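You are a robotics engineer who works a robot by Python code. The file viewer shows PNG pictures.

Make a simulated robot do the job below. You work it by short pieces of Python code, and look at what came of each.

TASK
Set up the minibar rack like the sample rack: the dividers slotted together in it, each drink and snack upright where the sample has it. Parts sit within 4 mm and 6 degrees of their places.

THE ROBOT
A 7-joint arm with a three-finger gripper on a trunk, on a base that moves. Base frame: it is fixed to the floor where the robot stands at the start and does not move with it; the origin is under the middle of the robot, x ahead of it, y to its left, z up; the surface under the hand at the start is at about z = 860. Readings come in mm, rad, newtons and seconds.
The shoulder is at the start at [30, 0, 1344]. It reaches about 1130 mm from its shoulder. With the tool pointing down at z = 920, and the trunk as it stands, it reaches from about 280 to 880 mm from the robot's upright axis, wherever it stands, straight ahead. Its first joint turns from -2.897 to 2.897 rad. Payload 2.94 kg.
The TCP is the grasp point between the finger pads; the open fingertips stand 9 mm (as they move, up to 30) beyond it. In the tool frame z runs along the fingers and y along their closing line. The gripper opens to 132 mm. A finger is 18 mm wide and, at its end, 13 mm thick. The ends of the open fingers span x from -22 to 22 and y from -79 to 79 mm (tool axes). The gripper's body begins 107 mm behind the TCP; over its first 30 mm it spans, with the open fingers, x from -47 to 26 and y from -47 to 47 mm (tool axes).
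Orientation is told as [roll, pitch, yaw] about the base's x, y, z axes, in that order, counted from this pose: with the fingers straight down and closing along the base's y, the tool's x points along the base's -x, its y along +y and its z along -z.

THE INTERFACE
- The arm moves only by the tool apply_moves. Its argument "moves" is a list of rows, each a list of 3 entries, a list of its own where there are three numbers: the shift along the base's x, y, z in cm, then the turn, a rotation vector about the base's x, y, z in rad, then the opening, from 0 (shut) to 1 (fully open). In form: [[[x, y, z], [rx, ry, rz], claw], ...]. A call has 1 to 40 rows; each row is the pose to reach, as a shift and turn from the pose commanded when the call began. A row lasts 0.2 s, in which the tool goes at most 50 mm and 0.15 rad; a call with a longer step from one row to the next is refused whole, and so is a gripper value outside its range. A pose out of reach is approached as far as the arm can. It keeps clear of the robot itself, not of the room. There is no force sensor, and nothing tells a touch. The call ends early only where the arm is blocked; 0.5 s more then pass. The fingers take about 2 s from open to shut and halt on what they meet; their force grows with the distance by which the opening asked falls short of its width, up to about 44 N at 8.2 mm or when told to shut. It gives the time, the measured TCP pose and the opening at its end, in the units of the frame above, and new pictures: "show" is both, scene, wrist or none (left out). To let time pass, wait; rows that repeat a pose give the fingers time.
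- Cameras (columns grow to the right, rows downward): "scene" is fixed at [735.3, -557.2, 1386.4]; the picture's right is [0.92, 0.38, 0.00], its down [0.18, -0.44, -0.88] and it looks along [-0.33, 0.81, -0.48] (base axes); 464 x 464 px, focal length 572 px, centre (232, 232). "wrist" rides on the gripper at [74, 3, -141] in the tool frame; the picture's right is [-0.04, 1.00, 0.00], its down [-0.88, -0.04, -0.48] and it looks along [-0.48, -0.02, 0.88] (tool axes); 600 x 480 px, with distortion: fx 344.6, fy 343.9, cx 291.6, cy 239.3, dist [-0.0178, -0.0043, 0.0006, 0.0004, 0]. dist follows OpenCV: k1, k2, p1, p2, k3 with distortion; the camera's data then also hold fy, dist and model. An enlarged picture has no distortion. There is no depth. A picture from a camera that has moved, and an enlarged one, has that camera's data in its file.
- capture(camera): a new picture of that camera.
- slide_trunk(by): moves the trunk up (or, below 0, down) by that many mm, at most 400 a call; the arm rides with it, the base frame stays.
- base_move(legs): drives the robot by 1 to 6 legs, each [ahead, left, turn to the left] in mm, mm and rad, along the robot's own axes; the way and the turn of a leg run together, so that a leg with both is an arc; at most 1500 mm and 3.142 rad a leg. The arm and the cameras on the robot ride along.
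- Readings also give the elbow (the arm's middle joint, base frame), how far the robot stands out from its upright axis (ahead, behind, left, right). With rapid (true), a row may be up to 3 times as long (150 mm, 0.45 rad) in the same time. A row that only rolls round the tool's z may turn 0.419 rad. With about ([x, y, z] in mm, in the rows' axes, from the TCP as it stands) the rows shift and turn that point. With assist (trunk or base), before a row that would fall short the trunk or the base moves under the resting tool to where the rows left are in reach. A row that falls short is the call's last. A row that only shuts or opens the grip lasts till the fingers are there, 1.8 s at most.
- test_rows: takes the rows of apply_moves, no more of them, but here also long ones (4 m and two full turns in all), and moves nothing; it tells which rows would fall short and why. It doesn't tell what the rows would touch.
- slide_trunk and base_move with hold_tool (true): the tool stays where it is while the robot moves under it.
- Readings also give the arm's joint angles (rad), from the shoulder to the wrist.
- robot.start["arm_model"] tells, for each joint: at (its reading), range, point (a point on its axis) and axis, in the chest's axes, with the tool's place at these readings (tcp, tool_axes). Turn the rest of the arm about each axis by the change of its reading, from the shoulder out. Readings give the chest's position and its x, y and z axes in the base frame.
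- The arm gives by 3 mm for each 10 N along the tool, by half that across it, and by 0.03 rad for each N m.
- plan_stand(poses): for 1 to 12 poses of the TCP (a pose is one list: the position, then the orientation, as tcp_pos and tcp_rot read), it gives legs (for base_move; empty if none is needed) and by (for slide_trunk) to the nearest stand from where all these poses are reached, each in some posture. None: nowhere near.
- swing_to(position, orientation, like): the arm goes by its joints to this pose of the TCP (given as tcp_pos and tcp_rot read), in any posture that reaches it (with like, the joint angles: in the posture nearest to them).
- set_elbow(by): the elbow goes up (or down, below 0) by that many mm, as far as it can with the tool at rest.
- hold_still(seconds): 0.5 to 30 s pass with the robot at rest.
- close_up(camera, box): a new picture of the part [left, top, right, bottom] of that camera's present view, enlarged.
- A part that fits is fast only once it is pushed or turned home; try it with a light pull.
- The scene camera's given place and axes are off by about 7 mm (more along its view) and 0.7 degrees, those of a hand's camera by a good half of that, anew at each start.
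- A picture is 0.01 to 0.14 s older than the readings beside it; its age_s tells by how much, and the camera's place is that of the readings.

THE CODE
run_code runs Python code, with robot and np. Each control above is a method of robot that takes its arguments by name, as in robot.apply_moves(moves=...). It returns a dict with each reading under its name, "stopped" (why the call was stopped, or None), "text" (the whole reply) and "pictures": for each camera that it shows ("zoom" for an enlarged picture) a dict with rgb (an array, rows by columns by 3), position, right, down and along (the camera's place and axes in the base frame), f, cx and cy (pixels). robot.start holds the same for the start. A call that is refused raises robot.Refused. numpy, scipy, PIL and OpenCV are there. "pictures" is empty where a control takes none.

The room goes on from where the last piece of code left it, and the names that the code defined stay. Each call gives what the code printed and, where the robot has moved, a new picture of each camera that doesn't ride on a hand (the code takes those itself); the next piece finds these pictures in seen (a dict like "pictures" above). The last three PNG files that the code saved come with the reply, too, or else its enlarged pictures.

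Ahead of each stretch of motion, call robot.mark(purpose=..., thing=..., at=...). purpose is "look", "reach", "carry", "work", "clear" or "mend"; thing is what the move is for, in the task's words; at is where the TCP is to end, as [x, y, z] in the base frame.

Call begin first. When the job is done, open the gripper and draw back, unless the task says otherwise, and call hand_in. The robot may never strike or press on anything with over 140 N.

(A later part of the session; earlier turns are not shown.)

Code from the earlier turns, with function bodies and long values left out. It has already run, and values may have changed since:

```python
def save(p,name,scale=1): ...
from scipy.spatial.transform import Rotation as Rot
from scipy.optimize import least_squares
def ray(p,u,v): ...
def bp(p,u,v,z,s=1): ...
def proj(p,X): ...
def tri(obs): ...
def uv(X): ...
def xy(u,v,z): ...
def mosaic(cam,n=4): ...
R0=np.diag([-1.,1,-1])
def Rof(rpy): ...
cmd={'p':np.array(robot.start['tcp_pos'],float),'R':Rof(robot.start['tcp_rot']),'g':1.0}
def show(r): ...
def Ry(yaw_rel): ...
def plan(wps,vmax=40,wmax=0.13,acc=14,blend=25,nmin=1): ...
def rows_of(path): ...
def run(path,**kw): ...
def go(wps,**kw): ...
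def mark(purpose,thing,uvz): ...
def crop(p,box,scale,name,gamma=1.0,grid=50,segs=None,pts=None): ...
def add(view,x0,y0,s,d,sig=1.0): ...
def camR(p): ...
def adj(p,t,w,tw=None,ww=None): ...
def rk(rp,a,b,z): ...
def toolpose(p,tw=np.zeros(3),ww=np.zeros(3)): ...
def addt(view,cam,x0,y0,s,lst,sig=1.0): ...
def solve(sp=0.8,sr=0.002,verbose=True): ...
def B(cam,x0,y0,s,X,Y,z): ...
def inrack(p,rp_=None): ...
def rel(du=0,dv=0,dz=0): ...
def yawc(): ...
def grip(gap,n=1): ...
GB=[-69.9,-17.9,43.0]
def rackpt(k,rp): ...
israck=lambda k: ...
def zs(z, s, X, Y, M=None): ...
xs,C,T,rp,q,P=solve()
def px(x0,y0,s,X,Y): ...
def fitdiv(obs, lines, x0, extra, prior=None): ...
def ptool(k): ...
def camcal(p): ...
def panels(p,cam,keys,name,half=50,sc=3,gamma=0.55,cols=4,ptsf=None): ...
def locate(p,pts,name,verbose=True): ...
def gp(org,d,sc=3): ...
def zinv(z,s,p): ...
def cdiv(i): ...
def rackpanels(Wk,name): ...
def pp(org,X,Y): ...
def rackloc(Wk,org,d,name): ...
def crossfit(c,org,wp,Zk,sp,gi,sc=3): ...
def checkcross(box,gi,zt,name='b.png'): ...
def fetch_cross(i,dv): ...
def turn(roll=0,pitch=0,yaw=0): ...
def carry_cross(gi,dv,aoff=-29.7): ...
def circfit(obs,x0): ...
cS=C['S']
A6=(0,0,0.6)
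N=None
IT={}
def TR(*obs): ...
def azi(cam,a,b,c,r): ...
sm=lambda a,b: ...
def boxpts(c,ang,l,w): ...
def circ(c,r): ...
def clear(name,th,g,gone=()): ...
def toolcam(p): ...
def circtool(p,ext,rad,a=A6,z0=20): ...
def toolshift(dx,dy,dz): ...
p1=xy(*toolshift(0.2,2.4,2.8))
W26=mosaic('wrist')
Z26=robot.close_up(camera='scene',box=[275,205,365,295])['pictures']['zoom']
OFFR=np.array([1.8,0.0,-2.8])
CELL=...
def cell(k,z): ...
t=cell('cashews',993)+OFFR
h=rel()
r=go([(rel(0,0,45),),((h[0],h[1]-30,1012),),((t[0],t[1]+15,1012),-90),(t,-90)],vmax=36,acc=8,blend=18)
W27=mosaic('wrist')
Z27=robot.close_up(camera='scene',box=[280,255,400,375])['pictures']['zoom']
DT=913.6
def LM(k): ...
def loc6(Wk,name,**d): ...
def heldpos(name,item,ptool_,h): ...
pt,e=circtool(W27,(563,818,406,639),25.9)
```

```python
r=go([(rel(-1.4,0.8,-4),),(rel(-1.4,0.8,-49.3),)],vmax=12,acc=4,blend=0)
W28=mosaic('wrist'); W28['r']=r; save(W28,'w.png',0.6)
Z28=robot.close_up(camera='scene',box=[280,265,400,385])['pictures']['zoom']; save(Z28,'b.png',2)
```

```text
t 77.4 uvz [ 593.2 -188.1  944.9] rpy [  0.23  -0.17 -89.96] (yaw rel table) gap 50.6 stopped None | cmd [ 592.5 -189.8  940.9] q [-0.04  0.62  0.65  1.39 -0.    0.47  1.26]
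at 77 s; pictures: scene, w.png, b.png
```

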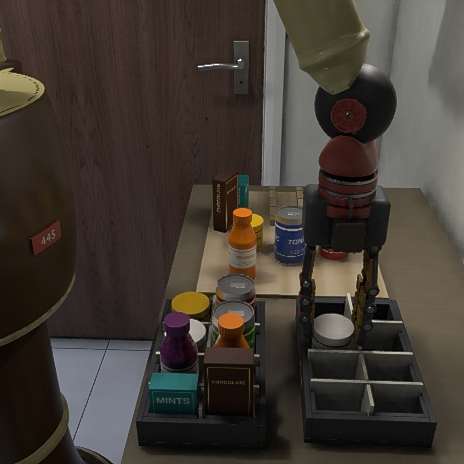

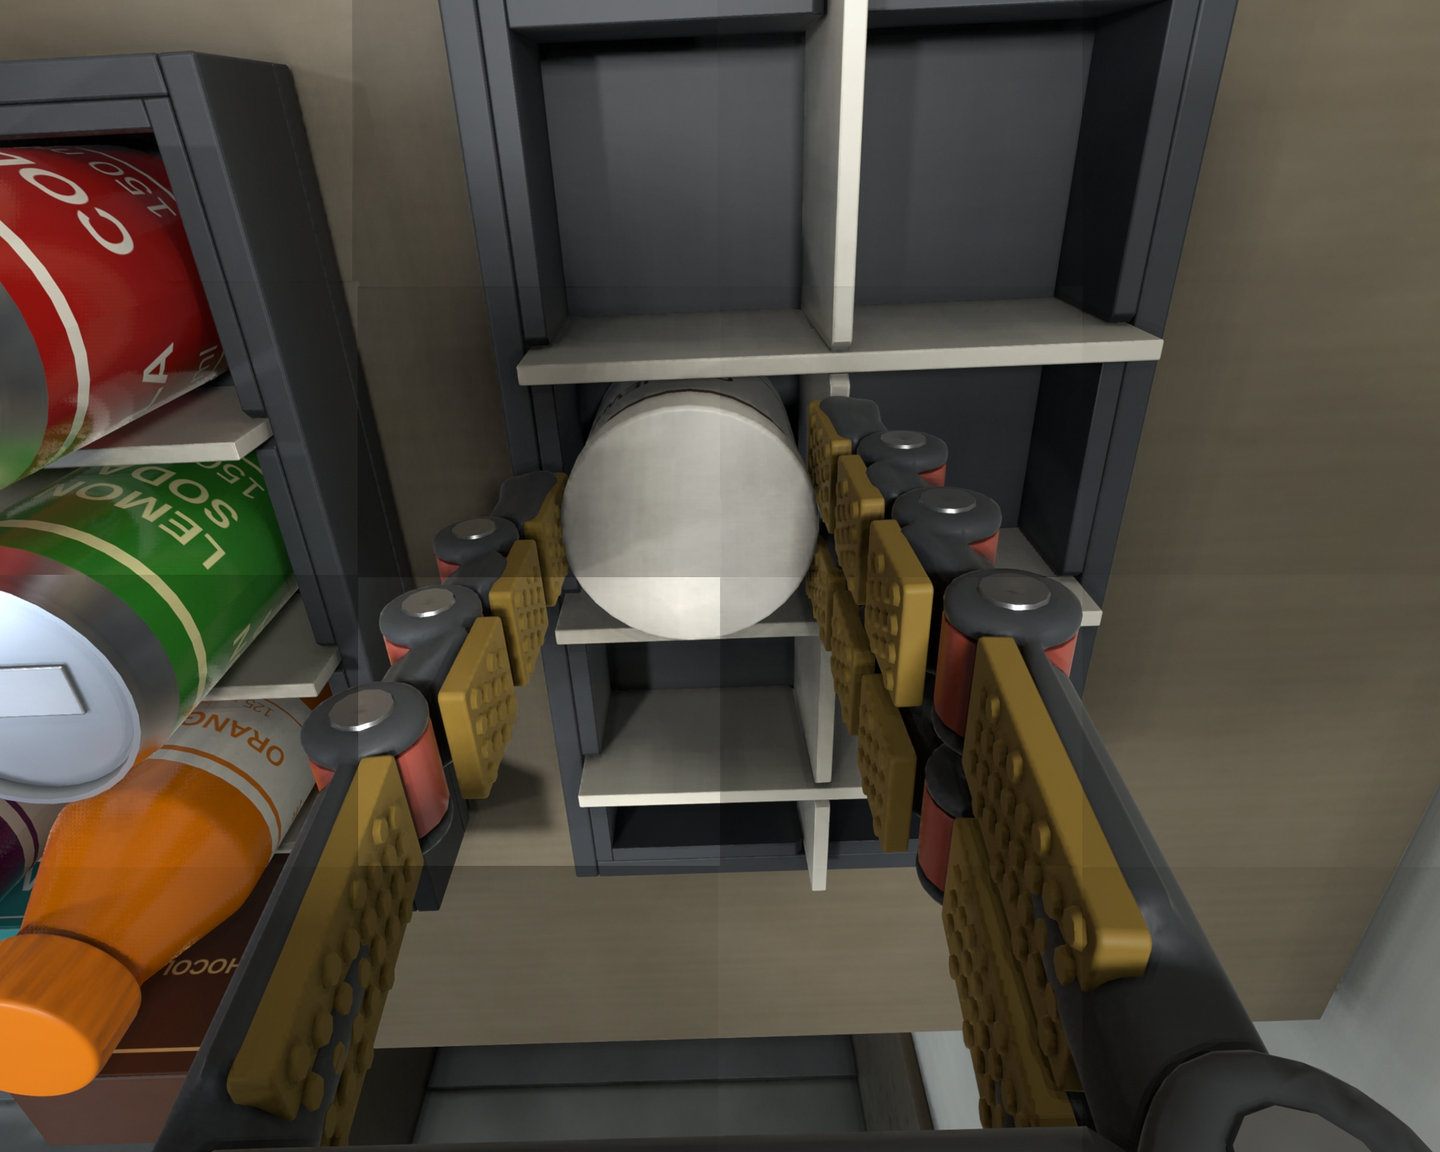

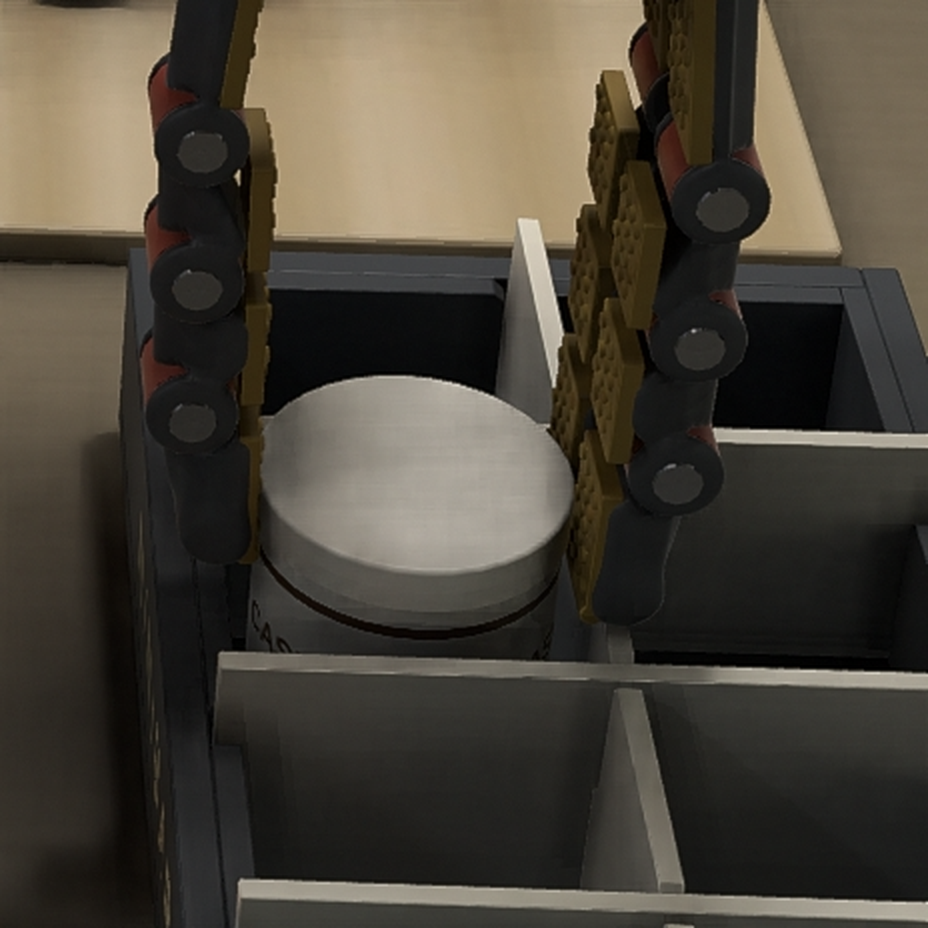

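```python
OFF=np.array([2.0,-0.8,-3.2])
tg=np.array([IT['peanuts'][0],IT['peanuts'][1],922.6-9.5+29.8])+OFF
mark('clear','cashews jar',rel(0,0,60))
r=run([(cmd['p']+[0,0,1.0],cmd['R'],63/132.)]*2)
mark('reach','peanuts jar',tg)
h=rel()
r=go([(rel(0,0,45),),((h[0]-15,h[1]+45,1032),-84,65),((tg[0]+8,tg[1]-20,1032),-48),((tg[0],tg[1],1000),-45),(tg,-45)],vmax=40,acc=9,blend=22)
W29=mosaic('wrist'); W29['r']=r; save(W29,'w.png',0.6)
Z29=robot.close_up(camera='scene',box=[280,265,400,385])['pictures']['zoom']; save(Z29,'b.png',2)
```

```text
t 78.3 uvz [ 593.  -187.9  945.6] rpy [ -0.23  -0.17 -89.84] (yaw rel table) gap 62.3 stopped None | cmd [ 592.5 -189.8  941.9] q [-0.04  0.63  0.65  1.39 -0.01  0.47  1.27]
t 81.7 uvz [479.8 107.1 941.7] rpy [ -0.11  -0.23 -44.98] (yaw rel table) gap 64.6 stopped None | cmd [480.6 103.9 939.7] q [-0.6   0.41  0.8   1.67 -0.01  0.25  1.05]
at 82 s; pictures: scene, w.png, b.png
```

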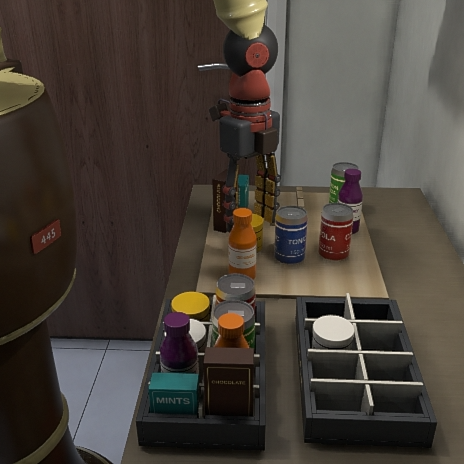

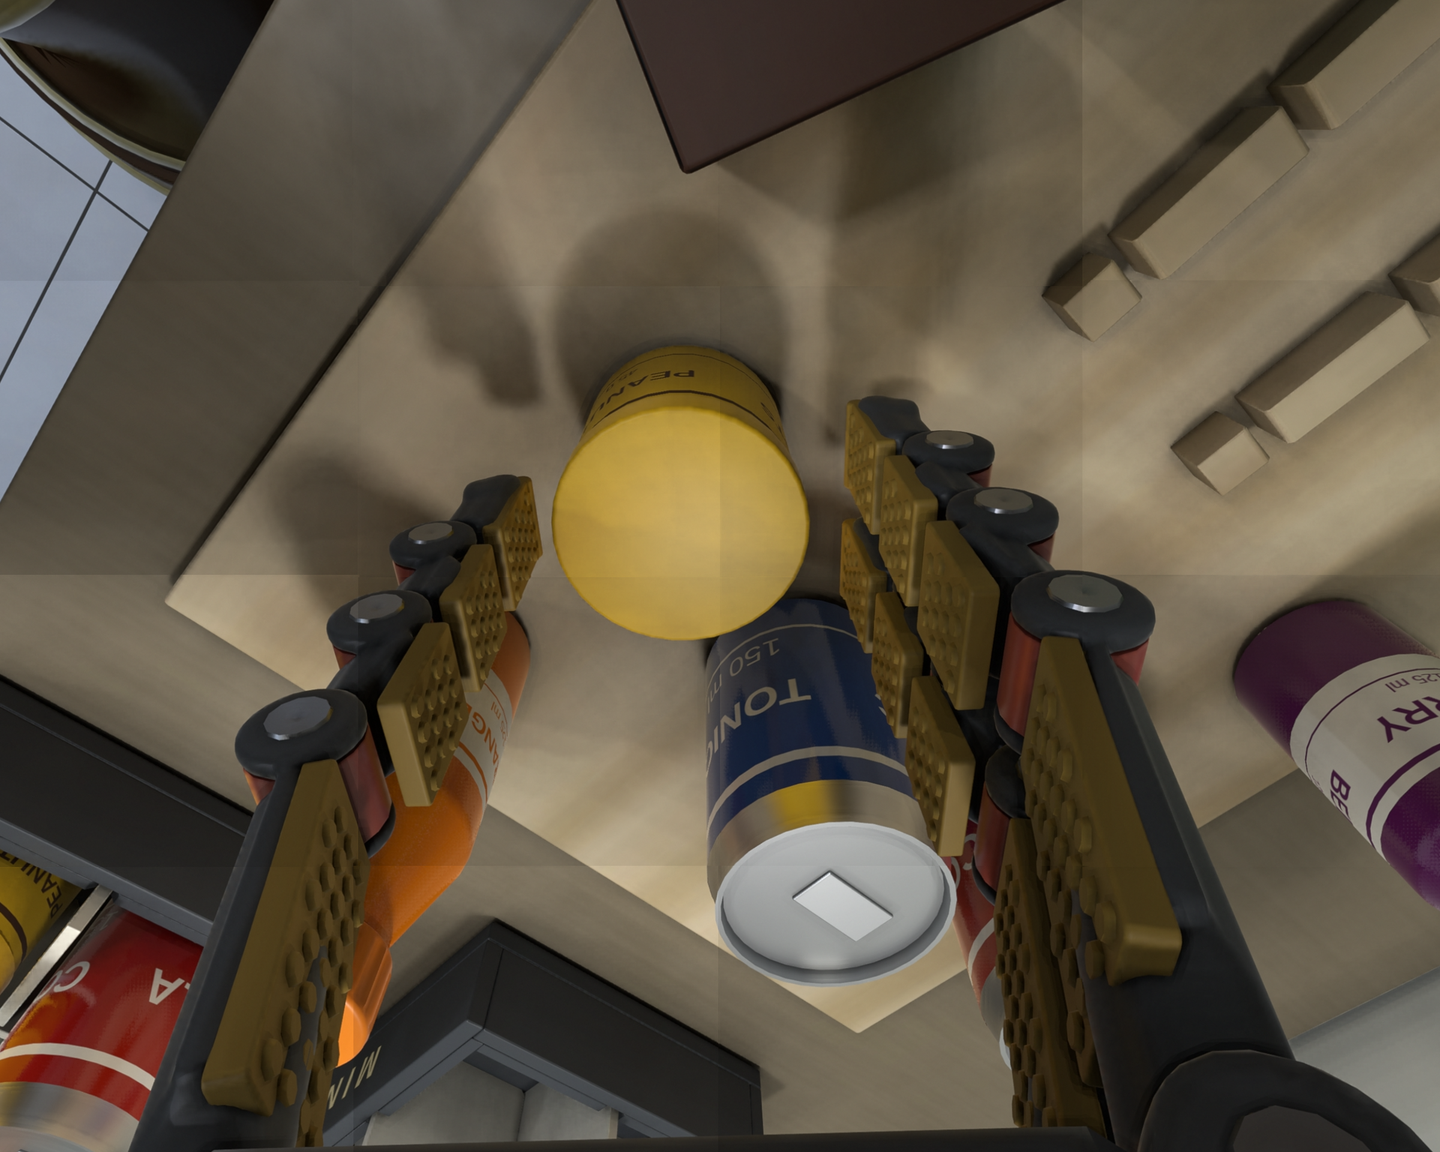

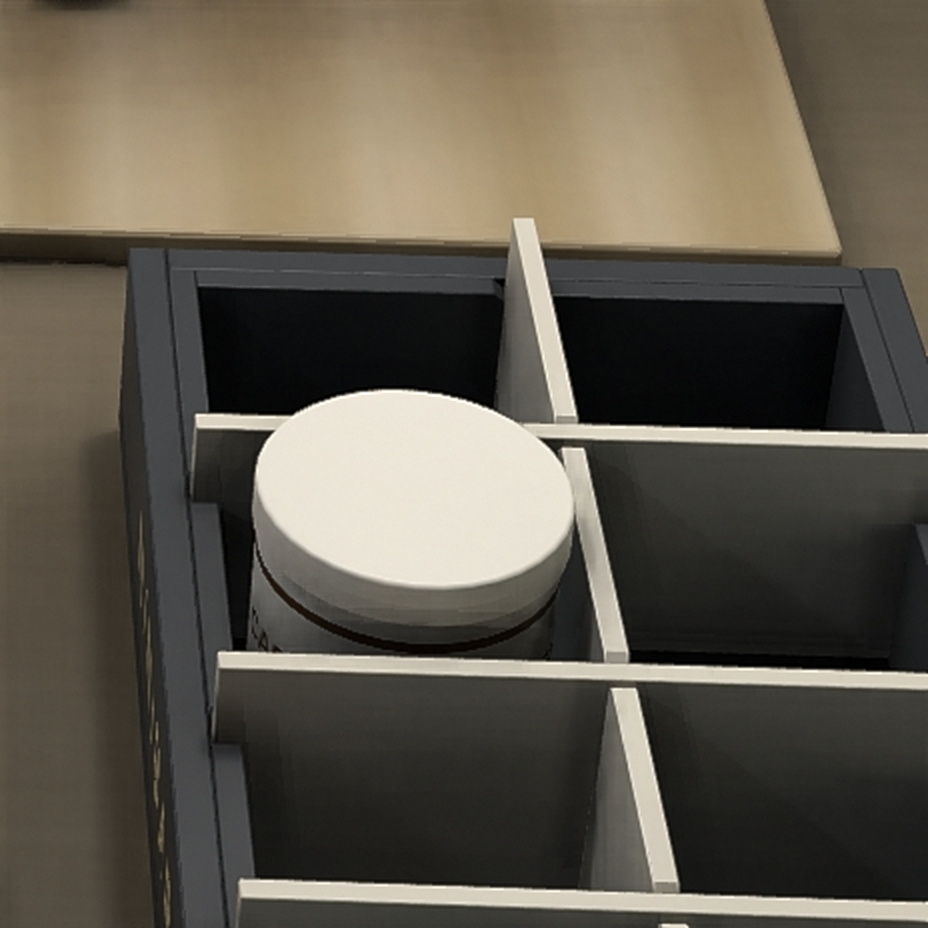

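```python
def zcam(Zk): return dict(C['S'],f=Zk['f'],cx=Zk['cx']-0.5,cy=Zk['cy']-0.5)
def scenecirc(Zk,s,ext,rad,z,x0):
    th=np.linspace(0,2*np.pi,240); c=zcam(Zk)
    def res(x):
        q=(proj(c,[rk(rp,x[0]+rad*np.cos(t),x[1]+rad*np.sin(t),z) for t in th])+0.5)*s-0.5
        return [m-v for m,v in zip((q[:,0].min(),q[:,0].max(),q[:,1].min(),q[:,1].max()),ext) if v is not None]
    s_=least_squares(res,x0); return s_.x-x0,s_.fun
print('cashews offset',scenecirc(Z29,2,(255,575,389,588),25.9,923.2,np.array(CELL['cashews'])))
pt,e=circtool(W29,(552,809,406,640),25.9); print(pt,e)
p1=xy(*toolshift(pt[0],pt[1],pt[2]-22.2))
r=run([(p1,cmd['R'],61/132.),(p1,cmd['R'],54/132.)]+[(p1,cmd['R'],44/132.)]*2)
assert 48<r['finger_gap']<53
t=cell('peanuts',995)+OFFR+[-0.6,-0.5,0]
mark('carry','peanuts jar',cell('peanuts',945))
h=rel()
r=go([(rel(0,0,70),),((h[0]+8,h[1]-8,1075),),((t[0]-20,t[1]+50,1068),-80),((t[0],t[1],1030),-88),(t,-88)],vmax=36,acc=8,blend=20)
W30=mosaic('wrist'); W30['r']=r; save(W30,'w.png',0.6)
Z30=robot.close_up(camera='scene',box=[270,235,390,355])['pictures']['zoom']; save(Z30,'b.png',2)
```

```text
cashews offset (array([0.74, 2.44]), array([ 0.5 , -0.49,  0.54, -0.43]))
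[-0.68 -1.66 19.24] [-0.14  0.14  0.14 -0.17]
t 83.6 uvz [479.6 103.5 944.1] rpy [  0.23  -0.46 -45.21] (yaw rel table) gap 51.3 stopped None | cmd [479.9 102.3 942.7] q [-0.6   0.4   0.8   1.68 -0.02  0.25  1.06]
t 87.2 uvz [ 592.7 -127.8  995.4] rpy [ -0.17  -0.23 -87.9 ] (yaw rel table) gap 51.3 stopped None | cmd [ 593.8 -130.1  992.2] q [-0.14  0.51  0.65  1.47 -0.01  0.51  1.33]
at 87 s; pictures: scene, w.png, b.png
```

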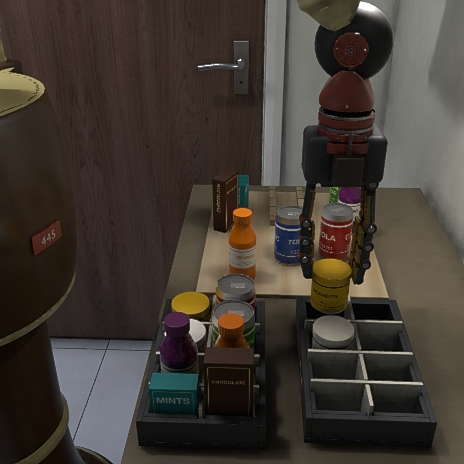

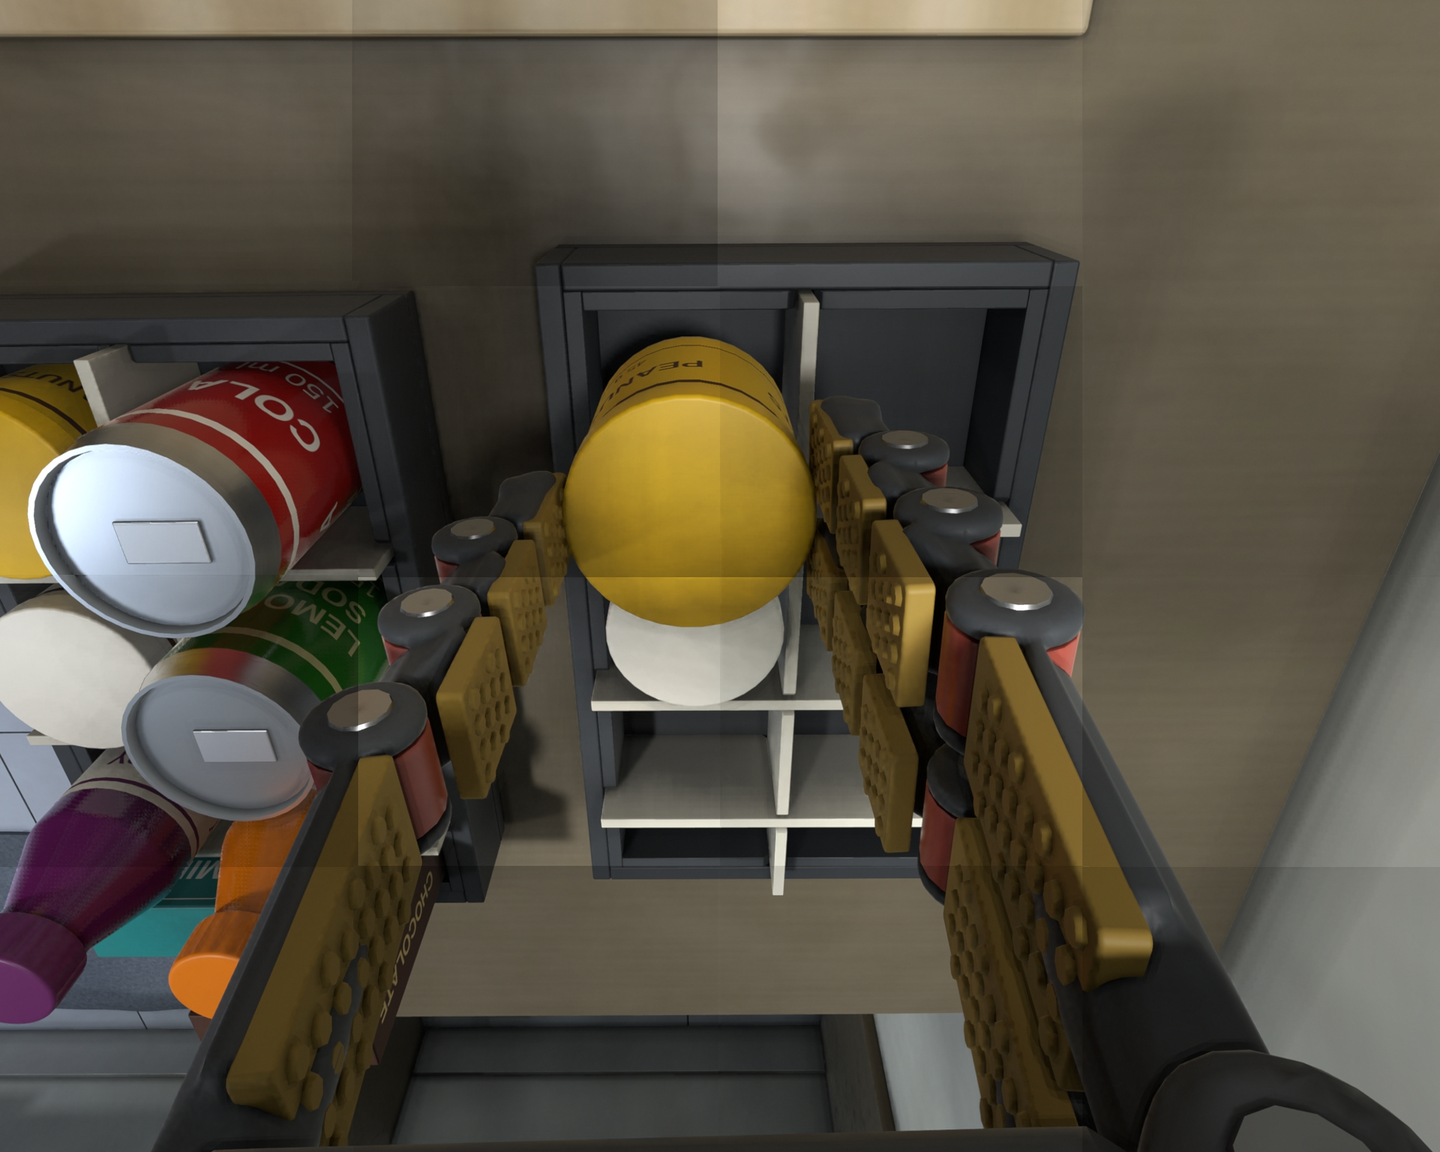

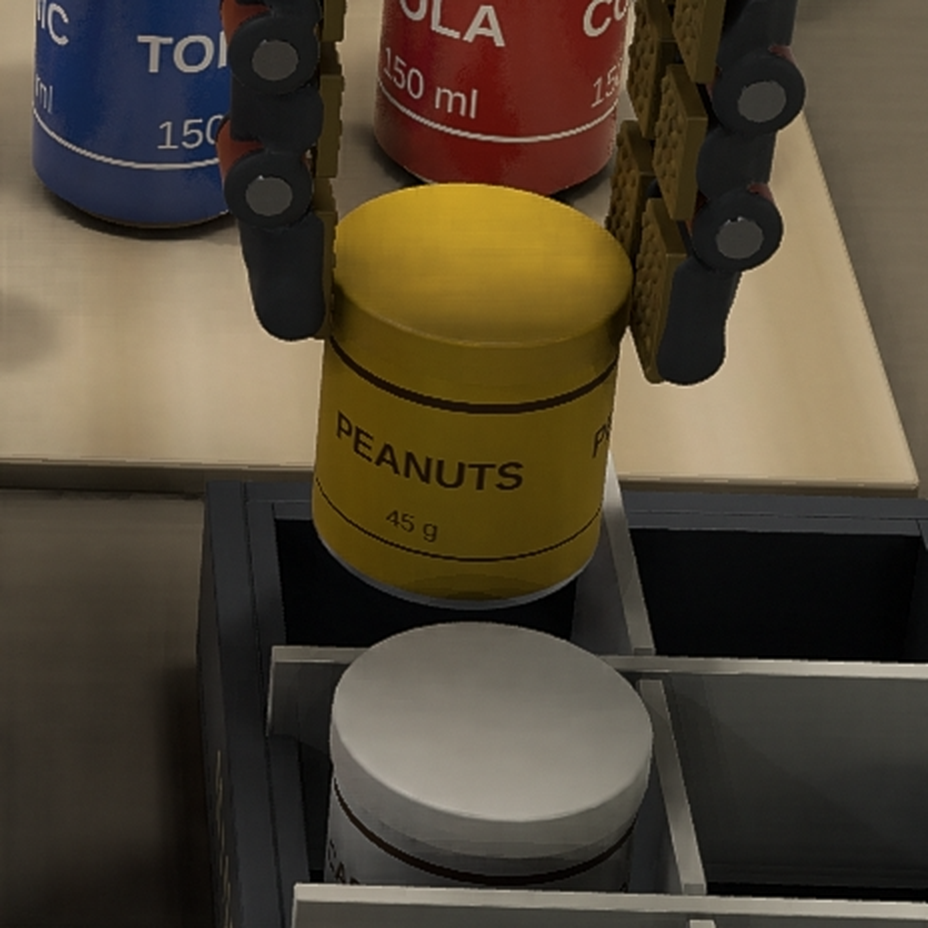

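```python
loc6(W30,'W30',O_an=(593,880),O_af=(536,264),O_bf=(1079,261),M_af=(565,292),M_bf=(1049,289),I_af=(584,310),I_bf=(1026,308),X2an=(593,711),X1an=(602,827),Ln=(778,895),SO_bf=(371,317))
pt,e=circtool(W30,(565,817,395,627),25.9); print(pt,e)
heldpos('W30','peanuts',pt,56)
x,e=circfit([(zcam(Z30),(0,0,2),(332,652,621,820)),(C['W30'],A6,(606,784,N,706))],(592,-190,923,26)); print('cashews',inrack(x[:3])-[*CELL['cashews'],0],x[3],e)
x,e=circfit([(zcam(Z30),(0,0,2),(332,634,183,346)),(C['W30'],A6,(565,817,395,627))],(592,-130,973,26)); print('peanuts',inrack(x[:3])-[*CELL['peanuts'],0],x[3],e)
```

```text
corr [ 1.31  0.89  0.92  0.27 -0.26  0.46] rms 1.1884380270808814 max 3.219800949292903
W30 tool [ 592.52 -129.06  996.  ] [ -0.01  -0.12 -87.9 ] in rack [-30.57  74.12 996.  ]
[ 0.14  0.46 23.16] [-0.33  0.33  0.34 -0.39]
top [  0.38   0.64 972.83] bottom [  0.37   0.52 916.84]
cashews [  0.52   2.23 923.37] 25.98194362039506 0.3909663028799457
peanuts [  0.49   1.11 973.9 ] 25.72154199718892 2.8334519719587377
at 87 s; pictures: none, as the robot has not moved
```

```python
r=go([(rel(-0.4,-1.1,-4),),(rel(-0.4,-1.1,-50.3),)],vmax=12,acc=4,blend=0)
W31=mosaic('wrist'); W31['r']=r; save(W31,'w.png',0.6)
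Z31=robot.close_up(camera='scene',box=[270,245,390,365])['pictures']['zoom']; save(Z31,'b.png',2)
```

```text
t 89.0 uvz [ 592.3 -129.5  944.6] rpy [  0.06  -0.17 -87.95] (yaw rel table) gap 51.3 stopped None | cmd [ 593.4 -131.2  941.9] q [-0.14  0.6   0.67  1.42 -0.    0.45  1.33]
at 89 s; pictures: scene, w.png, b.png
```

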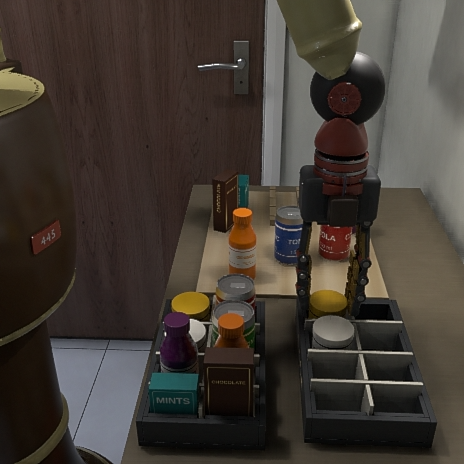

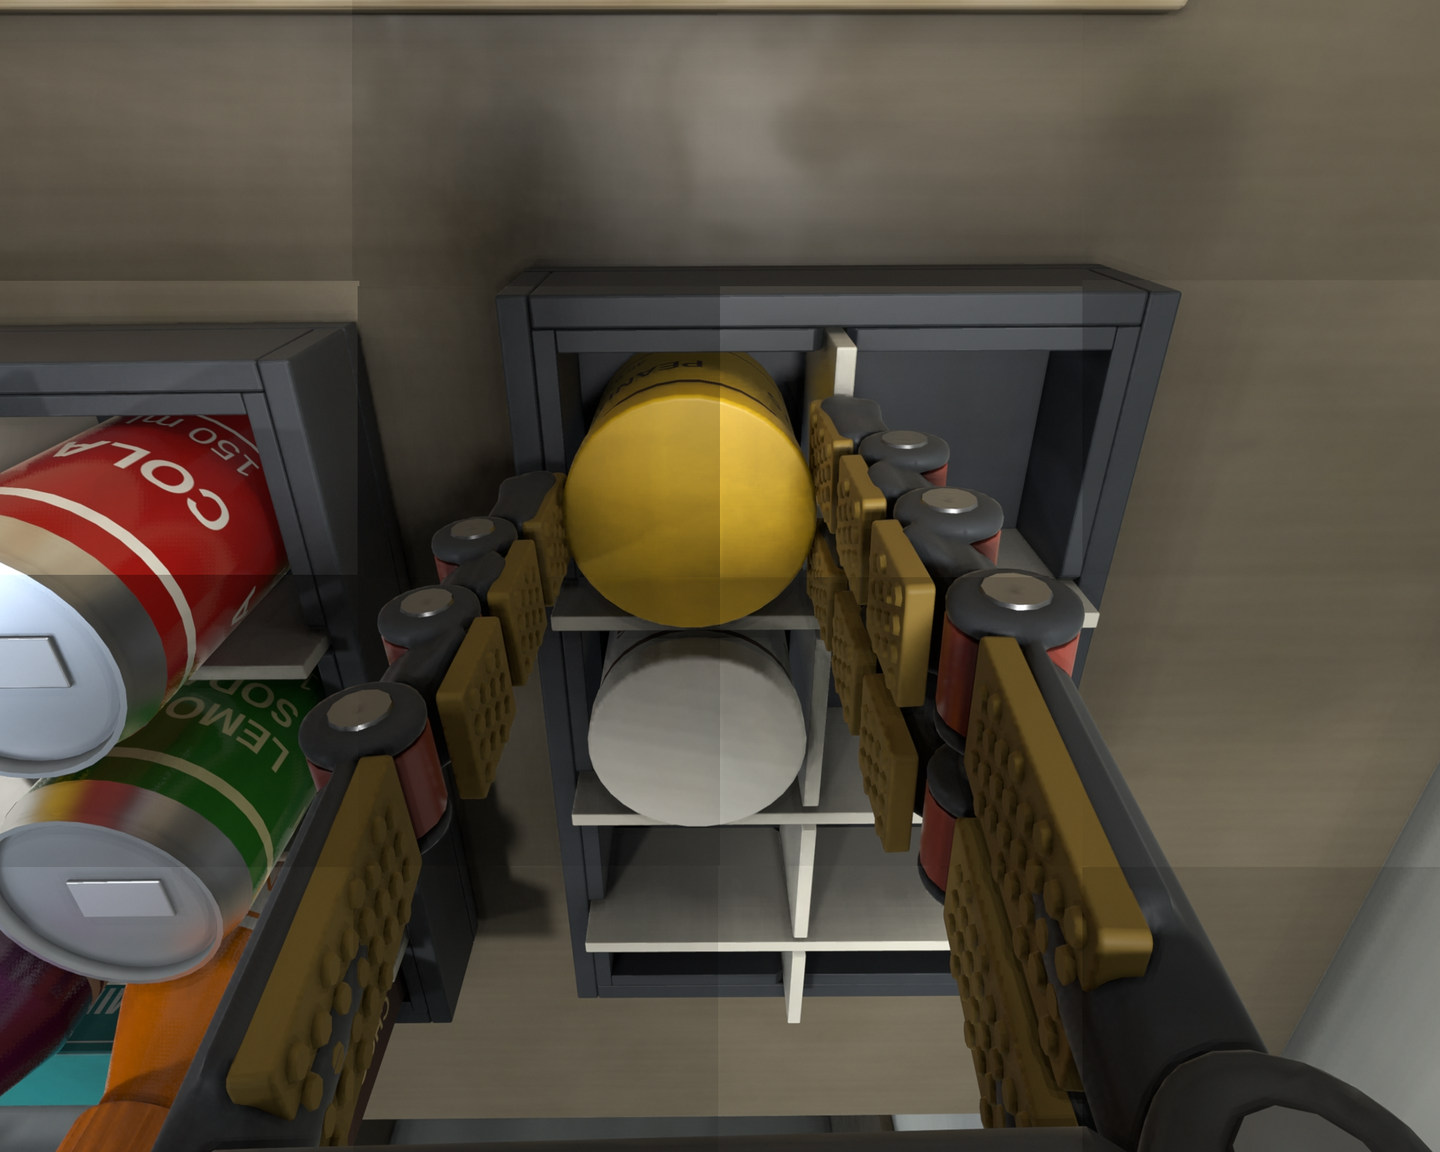

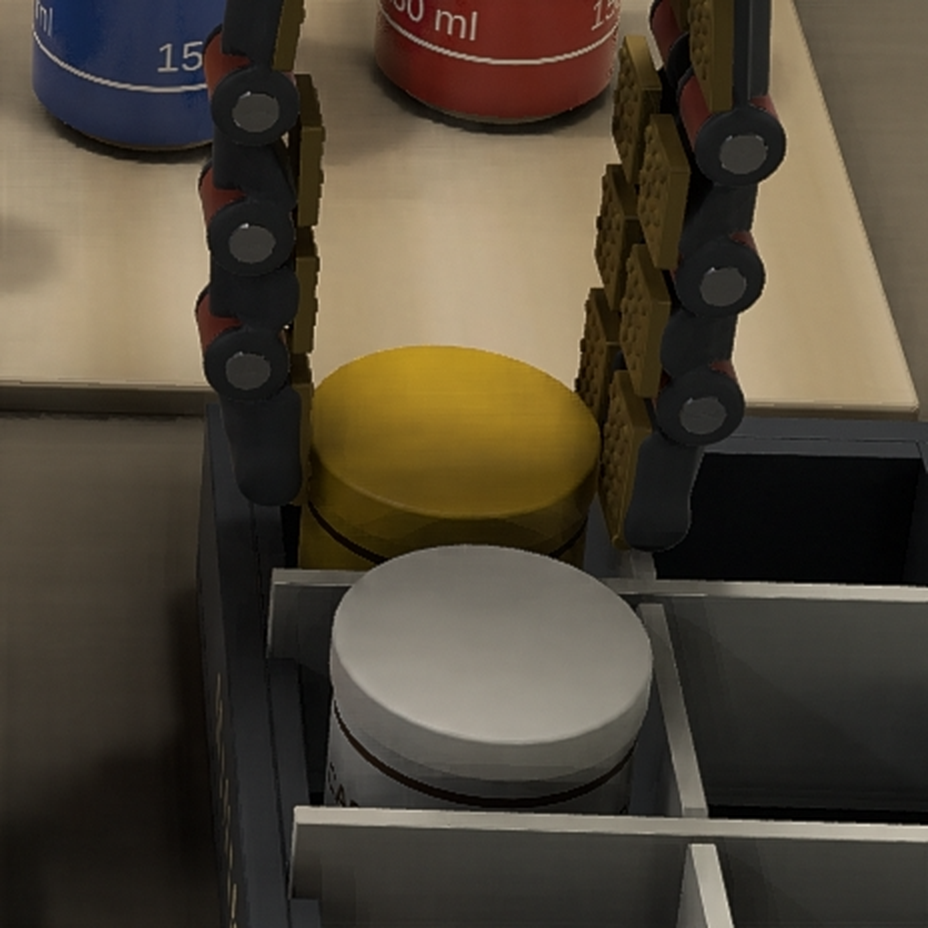

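```python
tg=np.array([459.2,252.7,933.3-16+29.8])+[1.3,-1.5,-2.5]
mark('clear','peanuts jar',rel(0,0,60))
r=run([(cmd['p']+[0,0,0.5],cmd['R'],62/132.)]*2)
mark('reach','mints box',tg)
h=rel()
r=go([(rel(0,0,45),),((h[0]-15,h[1]+50,1032),-89,60),((tg[0]+8,tg[1]-22,1032),-97.1,39),((tg[0],tg[1],1000),),(tg,)],vmax=42,acc=9,blend=22)
W32=mosaic('wrist'); W32['r']=r; save(W32,'w.png',0.6)
Z32=robot.close_up(camera='scene',box=[270,245,390,365])['pictures']['zoom']; save(Z32,'b.png',2)
```

```text
t 90.0 uvz [ 592.  -129.8  944.7] rpy [  0.    -0.06 -87.95] (yaw rel table) gap 62.1 stopped None | cmd [ 593.4 -131.2  942.4] q [-0.14  0.6   0.67  1.42 -0.    0.45  1.33]
t 94.0 uvz [458.7 252.8 947.2] rpy [  0.    -0.17 -96.95] (yaw rel table) gap 39.1 stopped None | cmd [460.5 251.2 944.6] q [-0.9   0.46  0.76  1.59 -0.01  0.33  2.25]
at 94 s; pictures: scene, w.png, b.png
```

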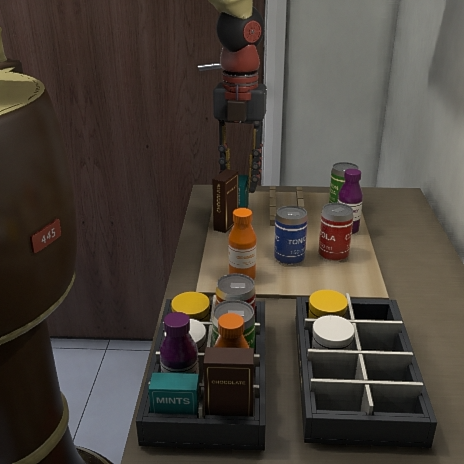

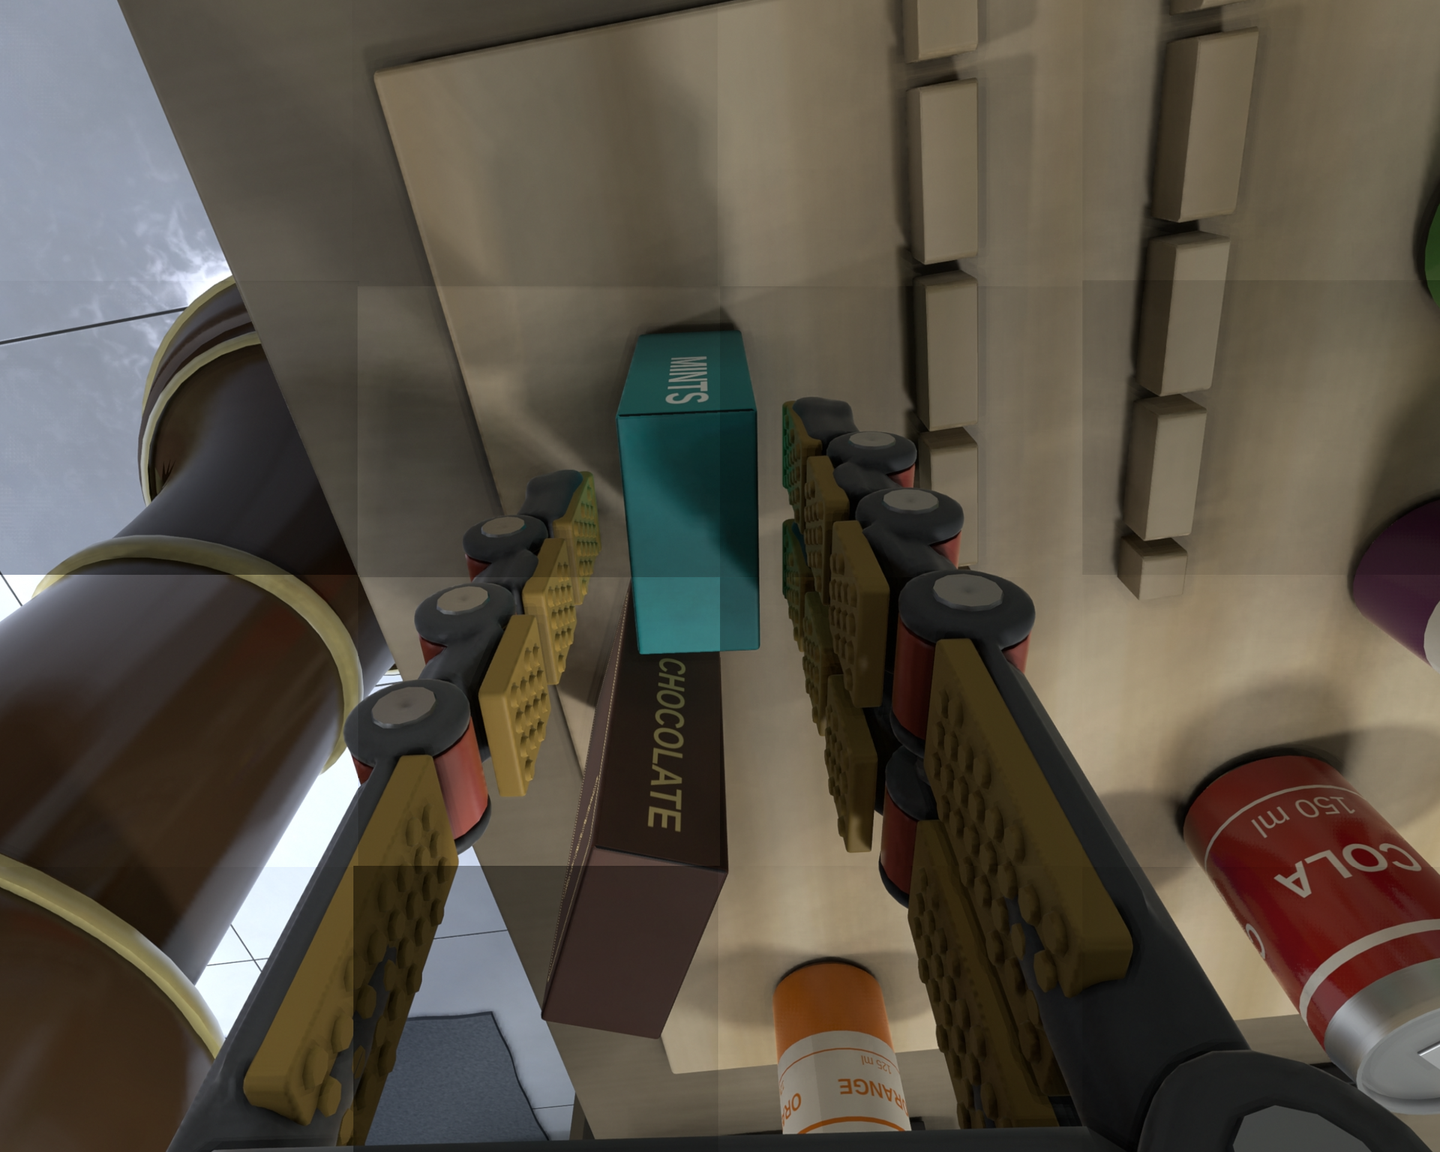

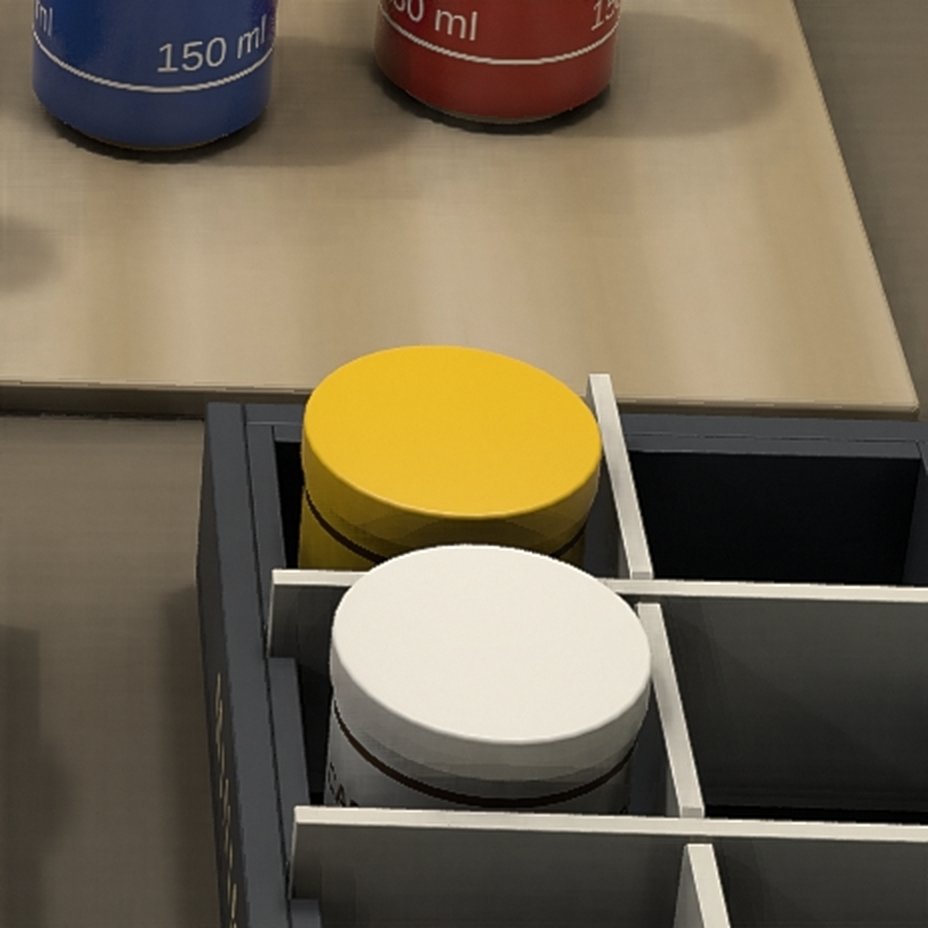

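```python
def boxtool(p,cs_,L=52.3,Wd=25.2,a=A6):
    c=toolcam(p); sg=[(1,-1),(1,1),(-1,1),(-1,-1)]
    def res(x):
        Rz=Rot.from_euler('z',x[3],degrees=True); Q=np.array([Rz.apply([sx*L/2,sy*Wd/2,0])+x[:3] for sx,sy in sg]); q=(proj(c,Q)-[a[0],a[1]]+0.5)*a[2]-0.5
        return np.concatenate([q[i]-v for i,v in enumerate(cs_) if v is not None])
    s=least_squares(res,[0,0,12,0]); return s.x,s.fun
print('peanuts',scenecirc(Z32,2,(302,601,346,517),25.9,923.4,np.array(CELL['peanuts'])))
bx,e=boxtool(W32,[(618,415),(757,409),(760,649),(639,654)]); print(bx,e)
p1=xy(*toolshift(0,bx[1],0))
r=run([(p1,cmd['R'],30/132.)]+[(p1,cmd['R'],18/132.)]*2)
assert 22<r['finger_gap']<27
t=cell('mints',998)+OFFR+[-0.4,-0.4,0]
mark('carry','mints box',cell('mints',948))
h=rel(); ry=np.degrees(rp[2])
r=go([(rel(0,0,75),),((h[0]+12,h[1],1075),),((t[0]-20,t[1]+130,1068),-10),((t[0],t[1],1035),ry),(t,ry)],vmax=40,acc=8,blend=20)
W33=mosaic('wrist'); W33['r']=r; save(W33,'w.png',0.6)
Z33=robot.close_up(camera='scene',box=[290,315,410,435])['pictures']['zoom']; save(Z33,'b.png',2)
```

```text
peanuts (array([-0.45,  0.32]), array([ 0.74, -0.73, -0.82,  0.8 ]))
[-0.71  1.05 14.71  0.38] [ 0.28 -0.49 -0.48 -0.2  -0.99  0.77  1.22  0.02]
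t 95.6 uvz [460.1 252.2 947.4] rpy [ -0.06  -0.29 -97.01] (yaw rel table) gap 25.5 stopped None | cmd [461.5 251.1 944.6] q [-0.9   0.46  0.76  1.58 -0.01  0.34  2.25]
t 100.9 uvz [ 591.8 -290.4  997.7] rpy [ 0.   -0.06 -0.29] (yaw rel table) gap 25.5 stopped None | cmd [ 592.8 -290.6  995.2] q [ 0.12  0.61  0.59  1.34  0.01  0.6  -0.46]
at 101 s; pictures: scene, w.png, b.png
```

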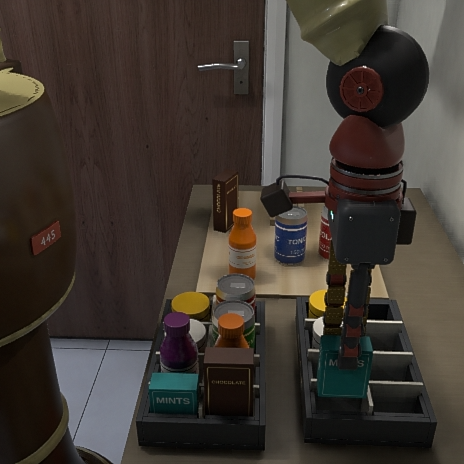

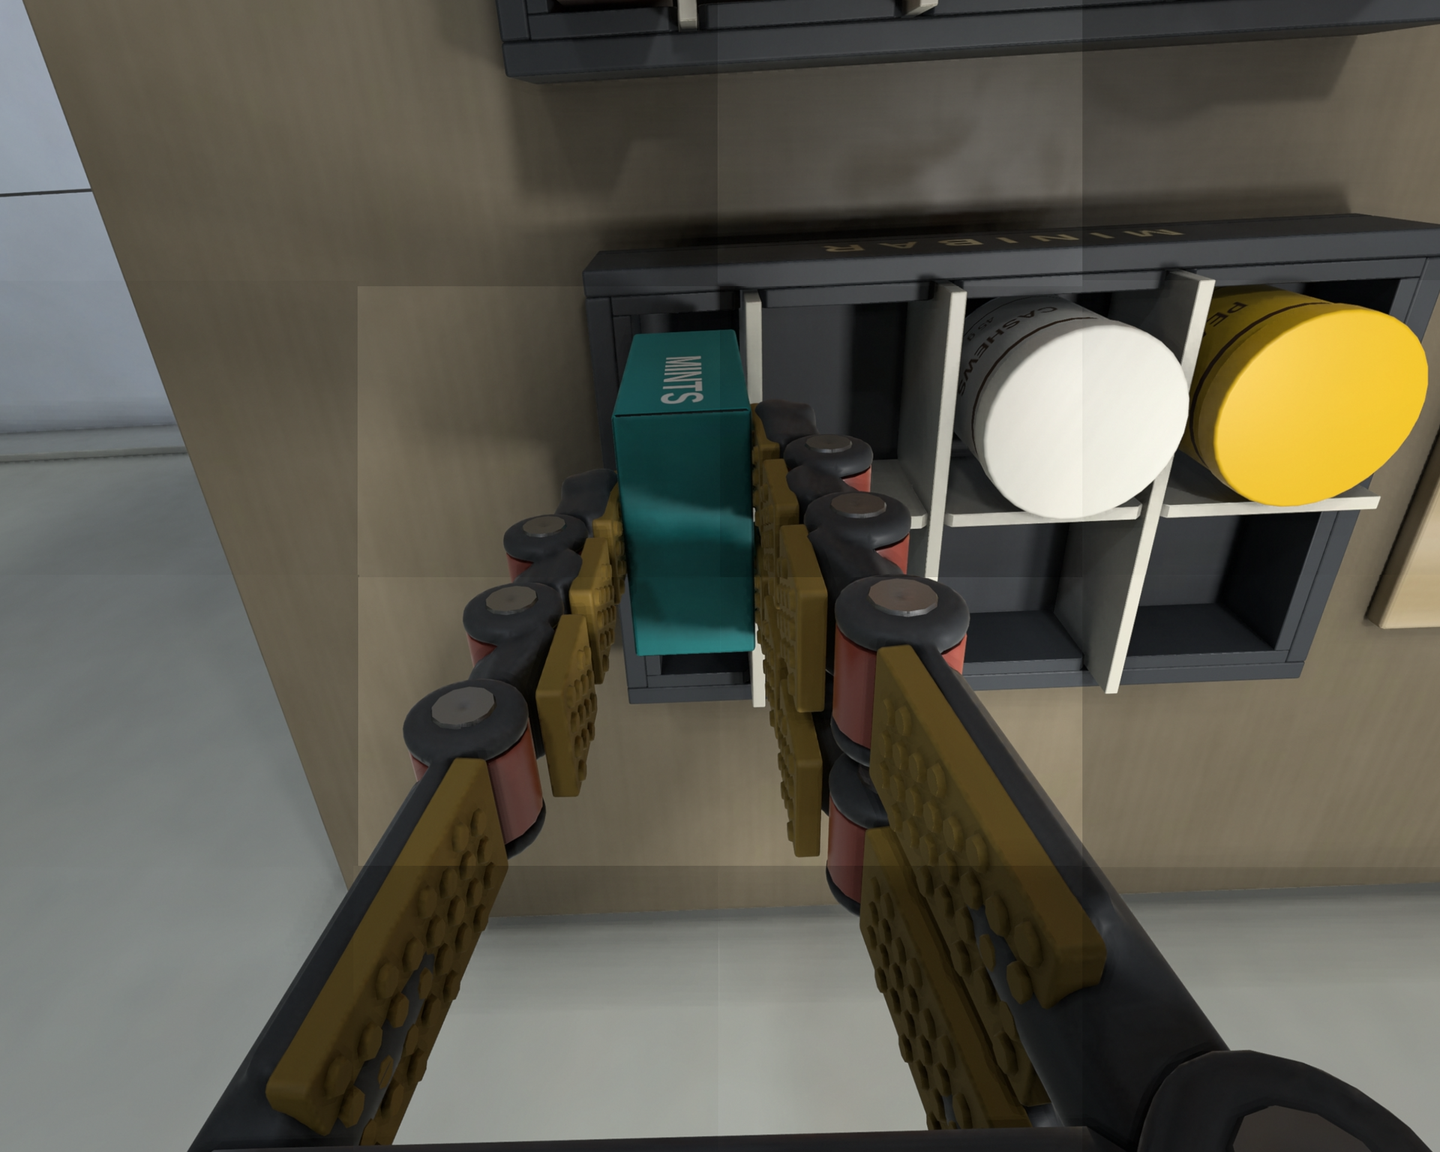

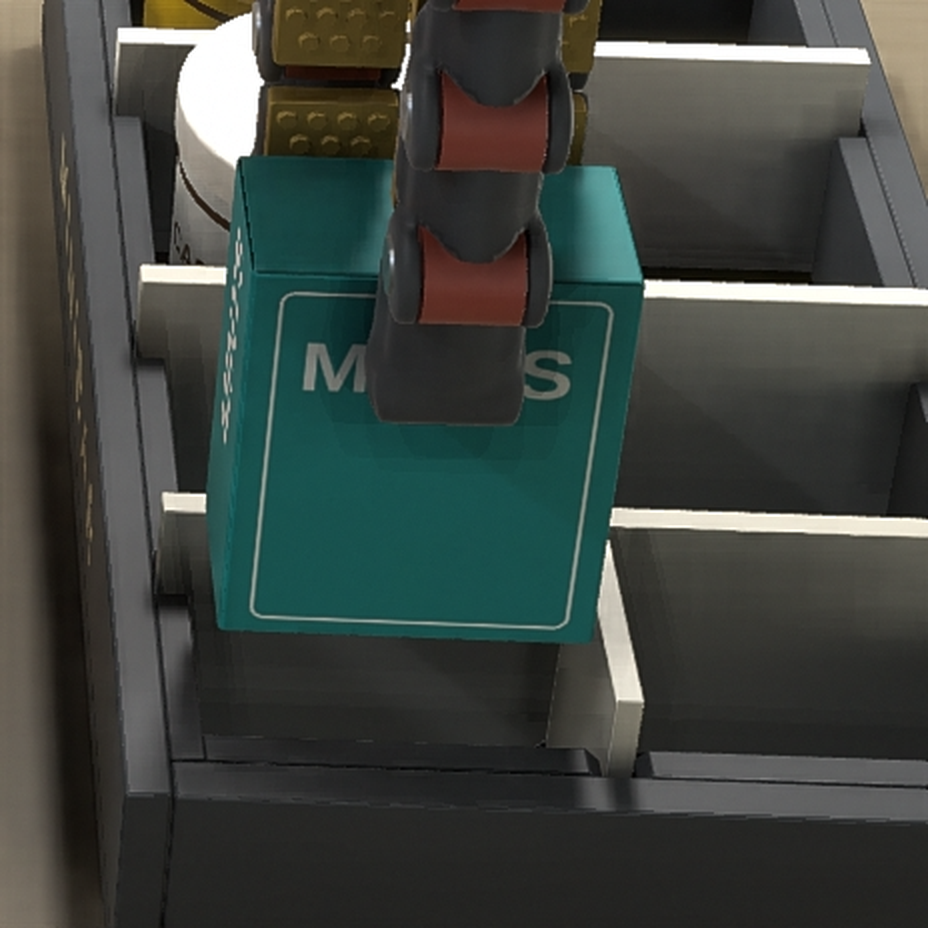

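```python
loc6(W33,'W33',O_an=(583,271),M_an=(609,297),I_an=(631,315),O_bn=(629,703),M_af=(1428,257),O_bf=(1299,678),X1bc=(759,707),X3bc=(1111,693),X2ac=(958,293),X3ac=(1206,280),SO_bn=(506,77))
bx,e=boxtool(W33,[(613,416),(751,408),(756,649),(637,654)]); print(bx,e)
heldpos('W33','mints',bx[:3],66.5)
def TZ(Zk,s,a,name,b): X,e=tri([(zcam(Zk),(a[0]+0.5)/s-0.5,(a[1]+0.5)/s-0.5,1),(C[name],)+px(*A6,*b)+(1,)]); return inrack(uv(X)),e
print('bottom an',TZ(Z33,2,(219,629),'W33',(635,334)),'top an',TZ(Z33,2,(250,273),'W33',(613,416)),'top bn',TZ(Z33,2,(644,284),'W33',(637,654)))
```

```text
corr [-0.55  0.06  0.95 -1.38 -3.75 -0.89] rms 1.3918958221221576 max 3.406332067112544
W33 tool [ 590.01 -289.75  997.87] [-0.14 -0.11 -0.35] in rack [-31.86 -86.58 997.87]
[-0.81  0.21 15.02 -0.05] [-0.08 -0.72 -0.23  0.57 -0.07  0.09  0.42  0.08]
top [ -0.52   0.6  982.85] bottom [ -0.39   0.45 916.35]
bottom an (array([-57.65, -99.61, 917.44]), array([0.09, 0.09])) top an (array([-57.3 , -99.11, 982.59]), array([0.36, 0.36])) top bn (array([ -4.7 , -99.07, 982.63]), array([0.03, 0.03]))
at 101 s; pictures: none, as the robot has not moved
```

```python
r=go([(rel(0.4,-0.5,-4),),(rel(0.4,-0.5,-50.3),)],vmax=12,acc=4,blend=0)
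Z34=robot.close_up(camera='scene',box=[290,315,410,435])['pictures']['zoom']; save(Z34,'b.png',2)
print('expected',[zinv(Z34,2,proj(cS,rk(rp,a,-99.6,933.6))[0]) for a in (-56.7,-4.3)])
```

```text
t 102.7 uvz [ 591.8 -289.5  947.5] rpy [ 0.   -0.11 -0.29] (yaw rel table) gap 25.5 stopped None | cmd [ 593.2 -291.1  944.9] q [ 0.12  0.69  0.61  1.29  0.01  0.55 -0.47]
expected [array([233.76, 545.63]), array([609.25, 558.28])]
at 103 s; pictures: scene, b.png
```

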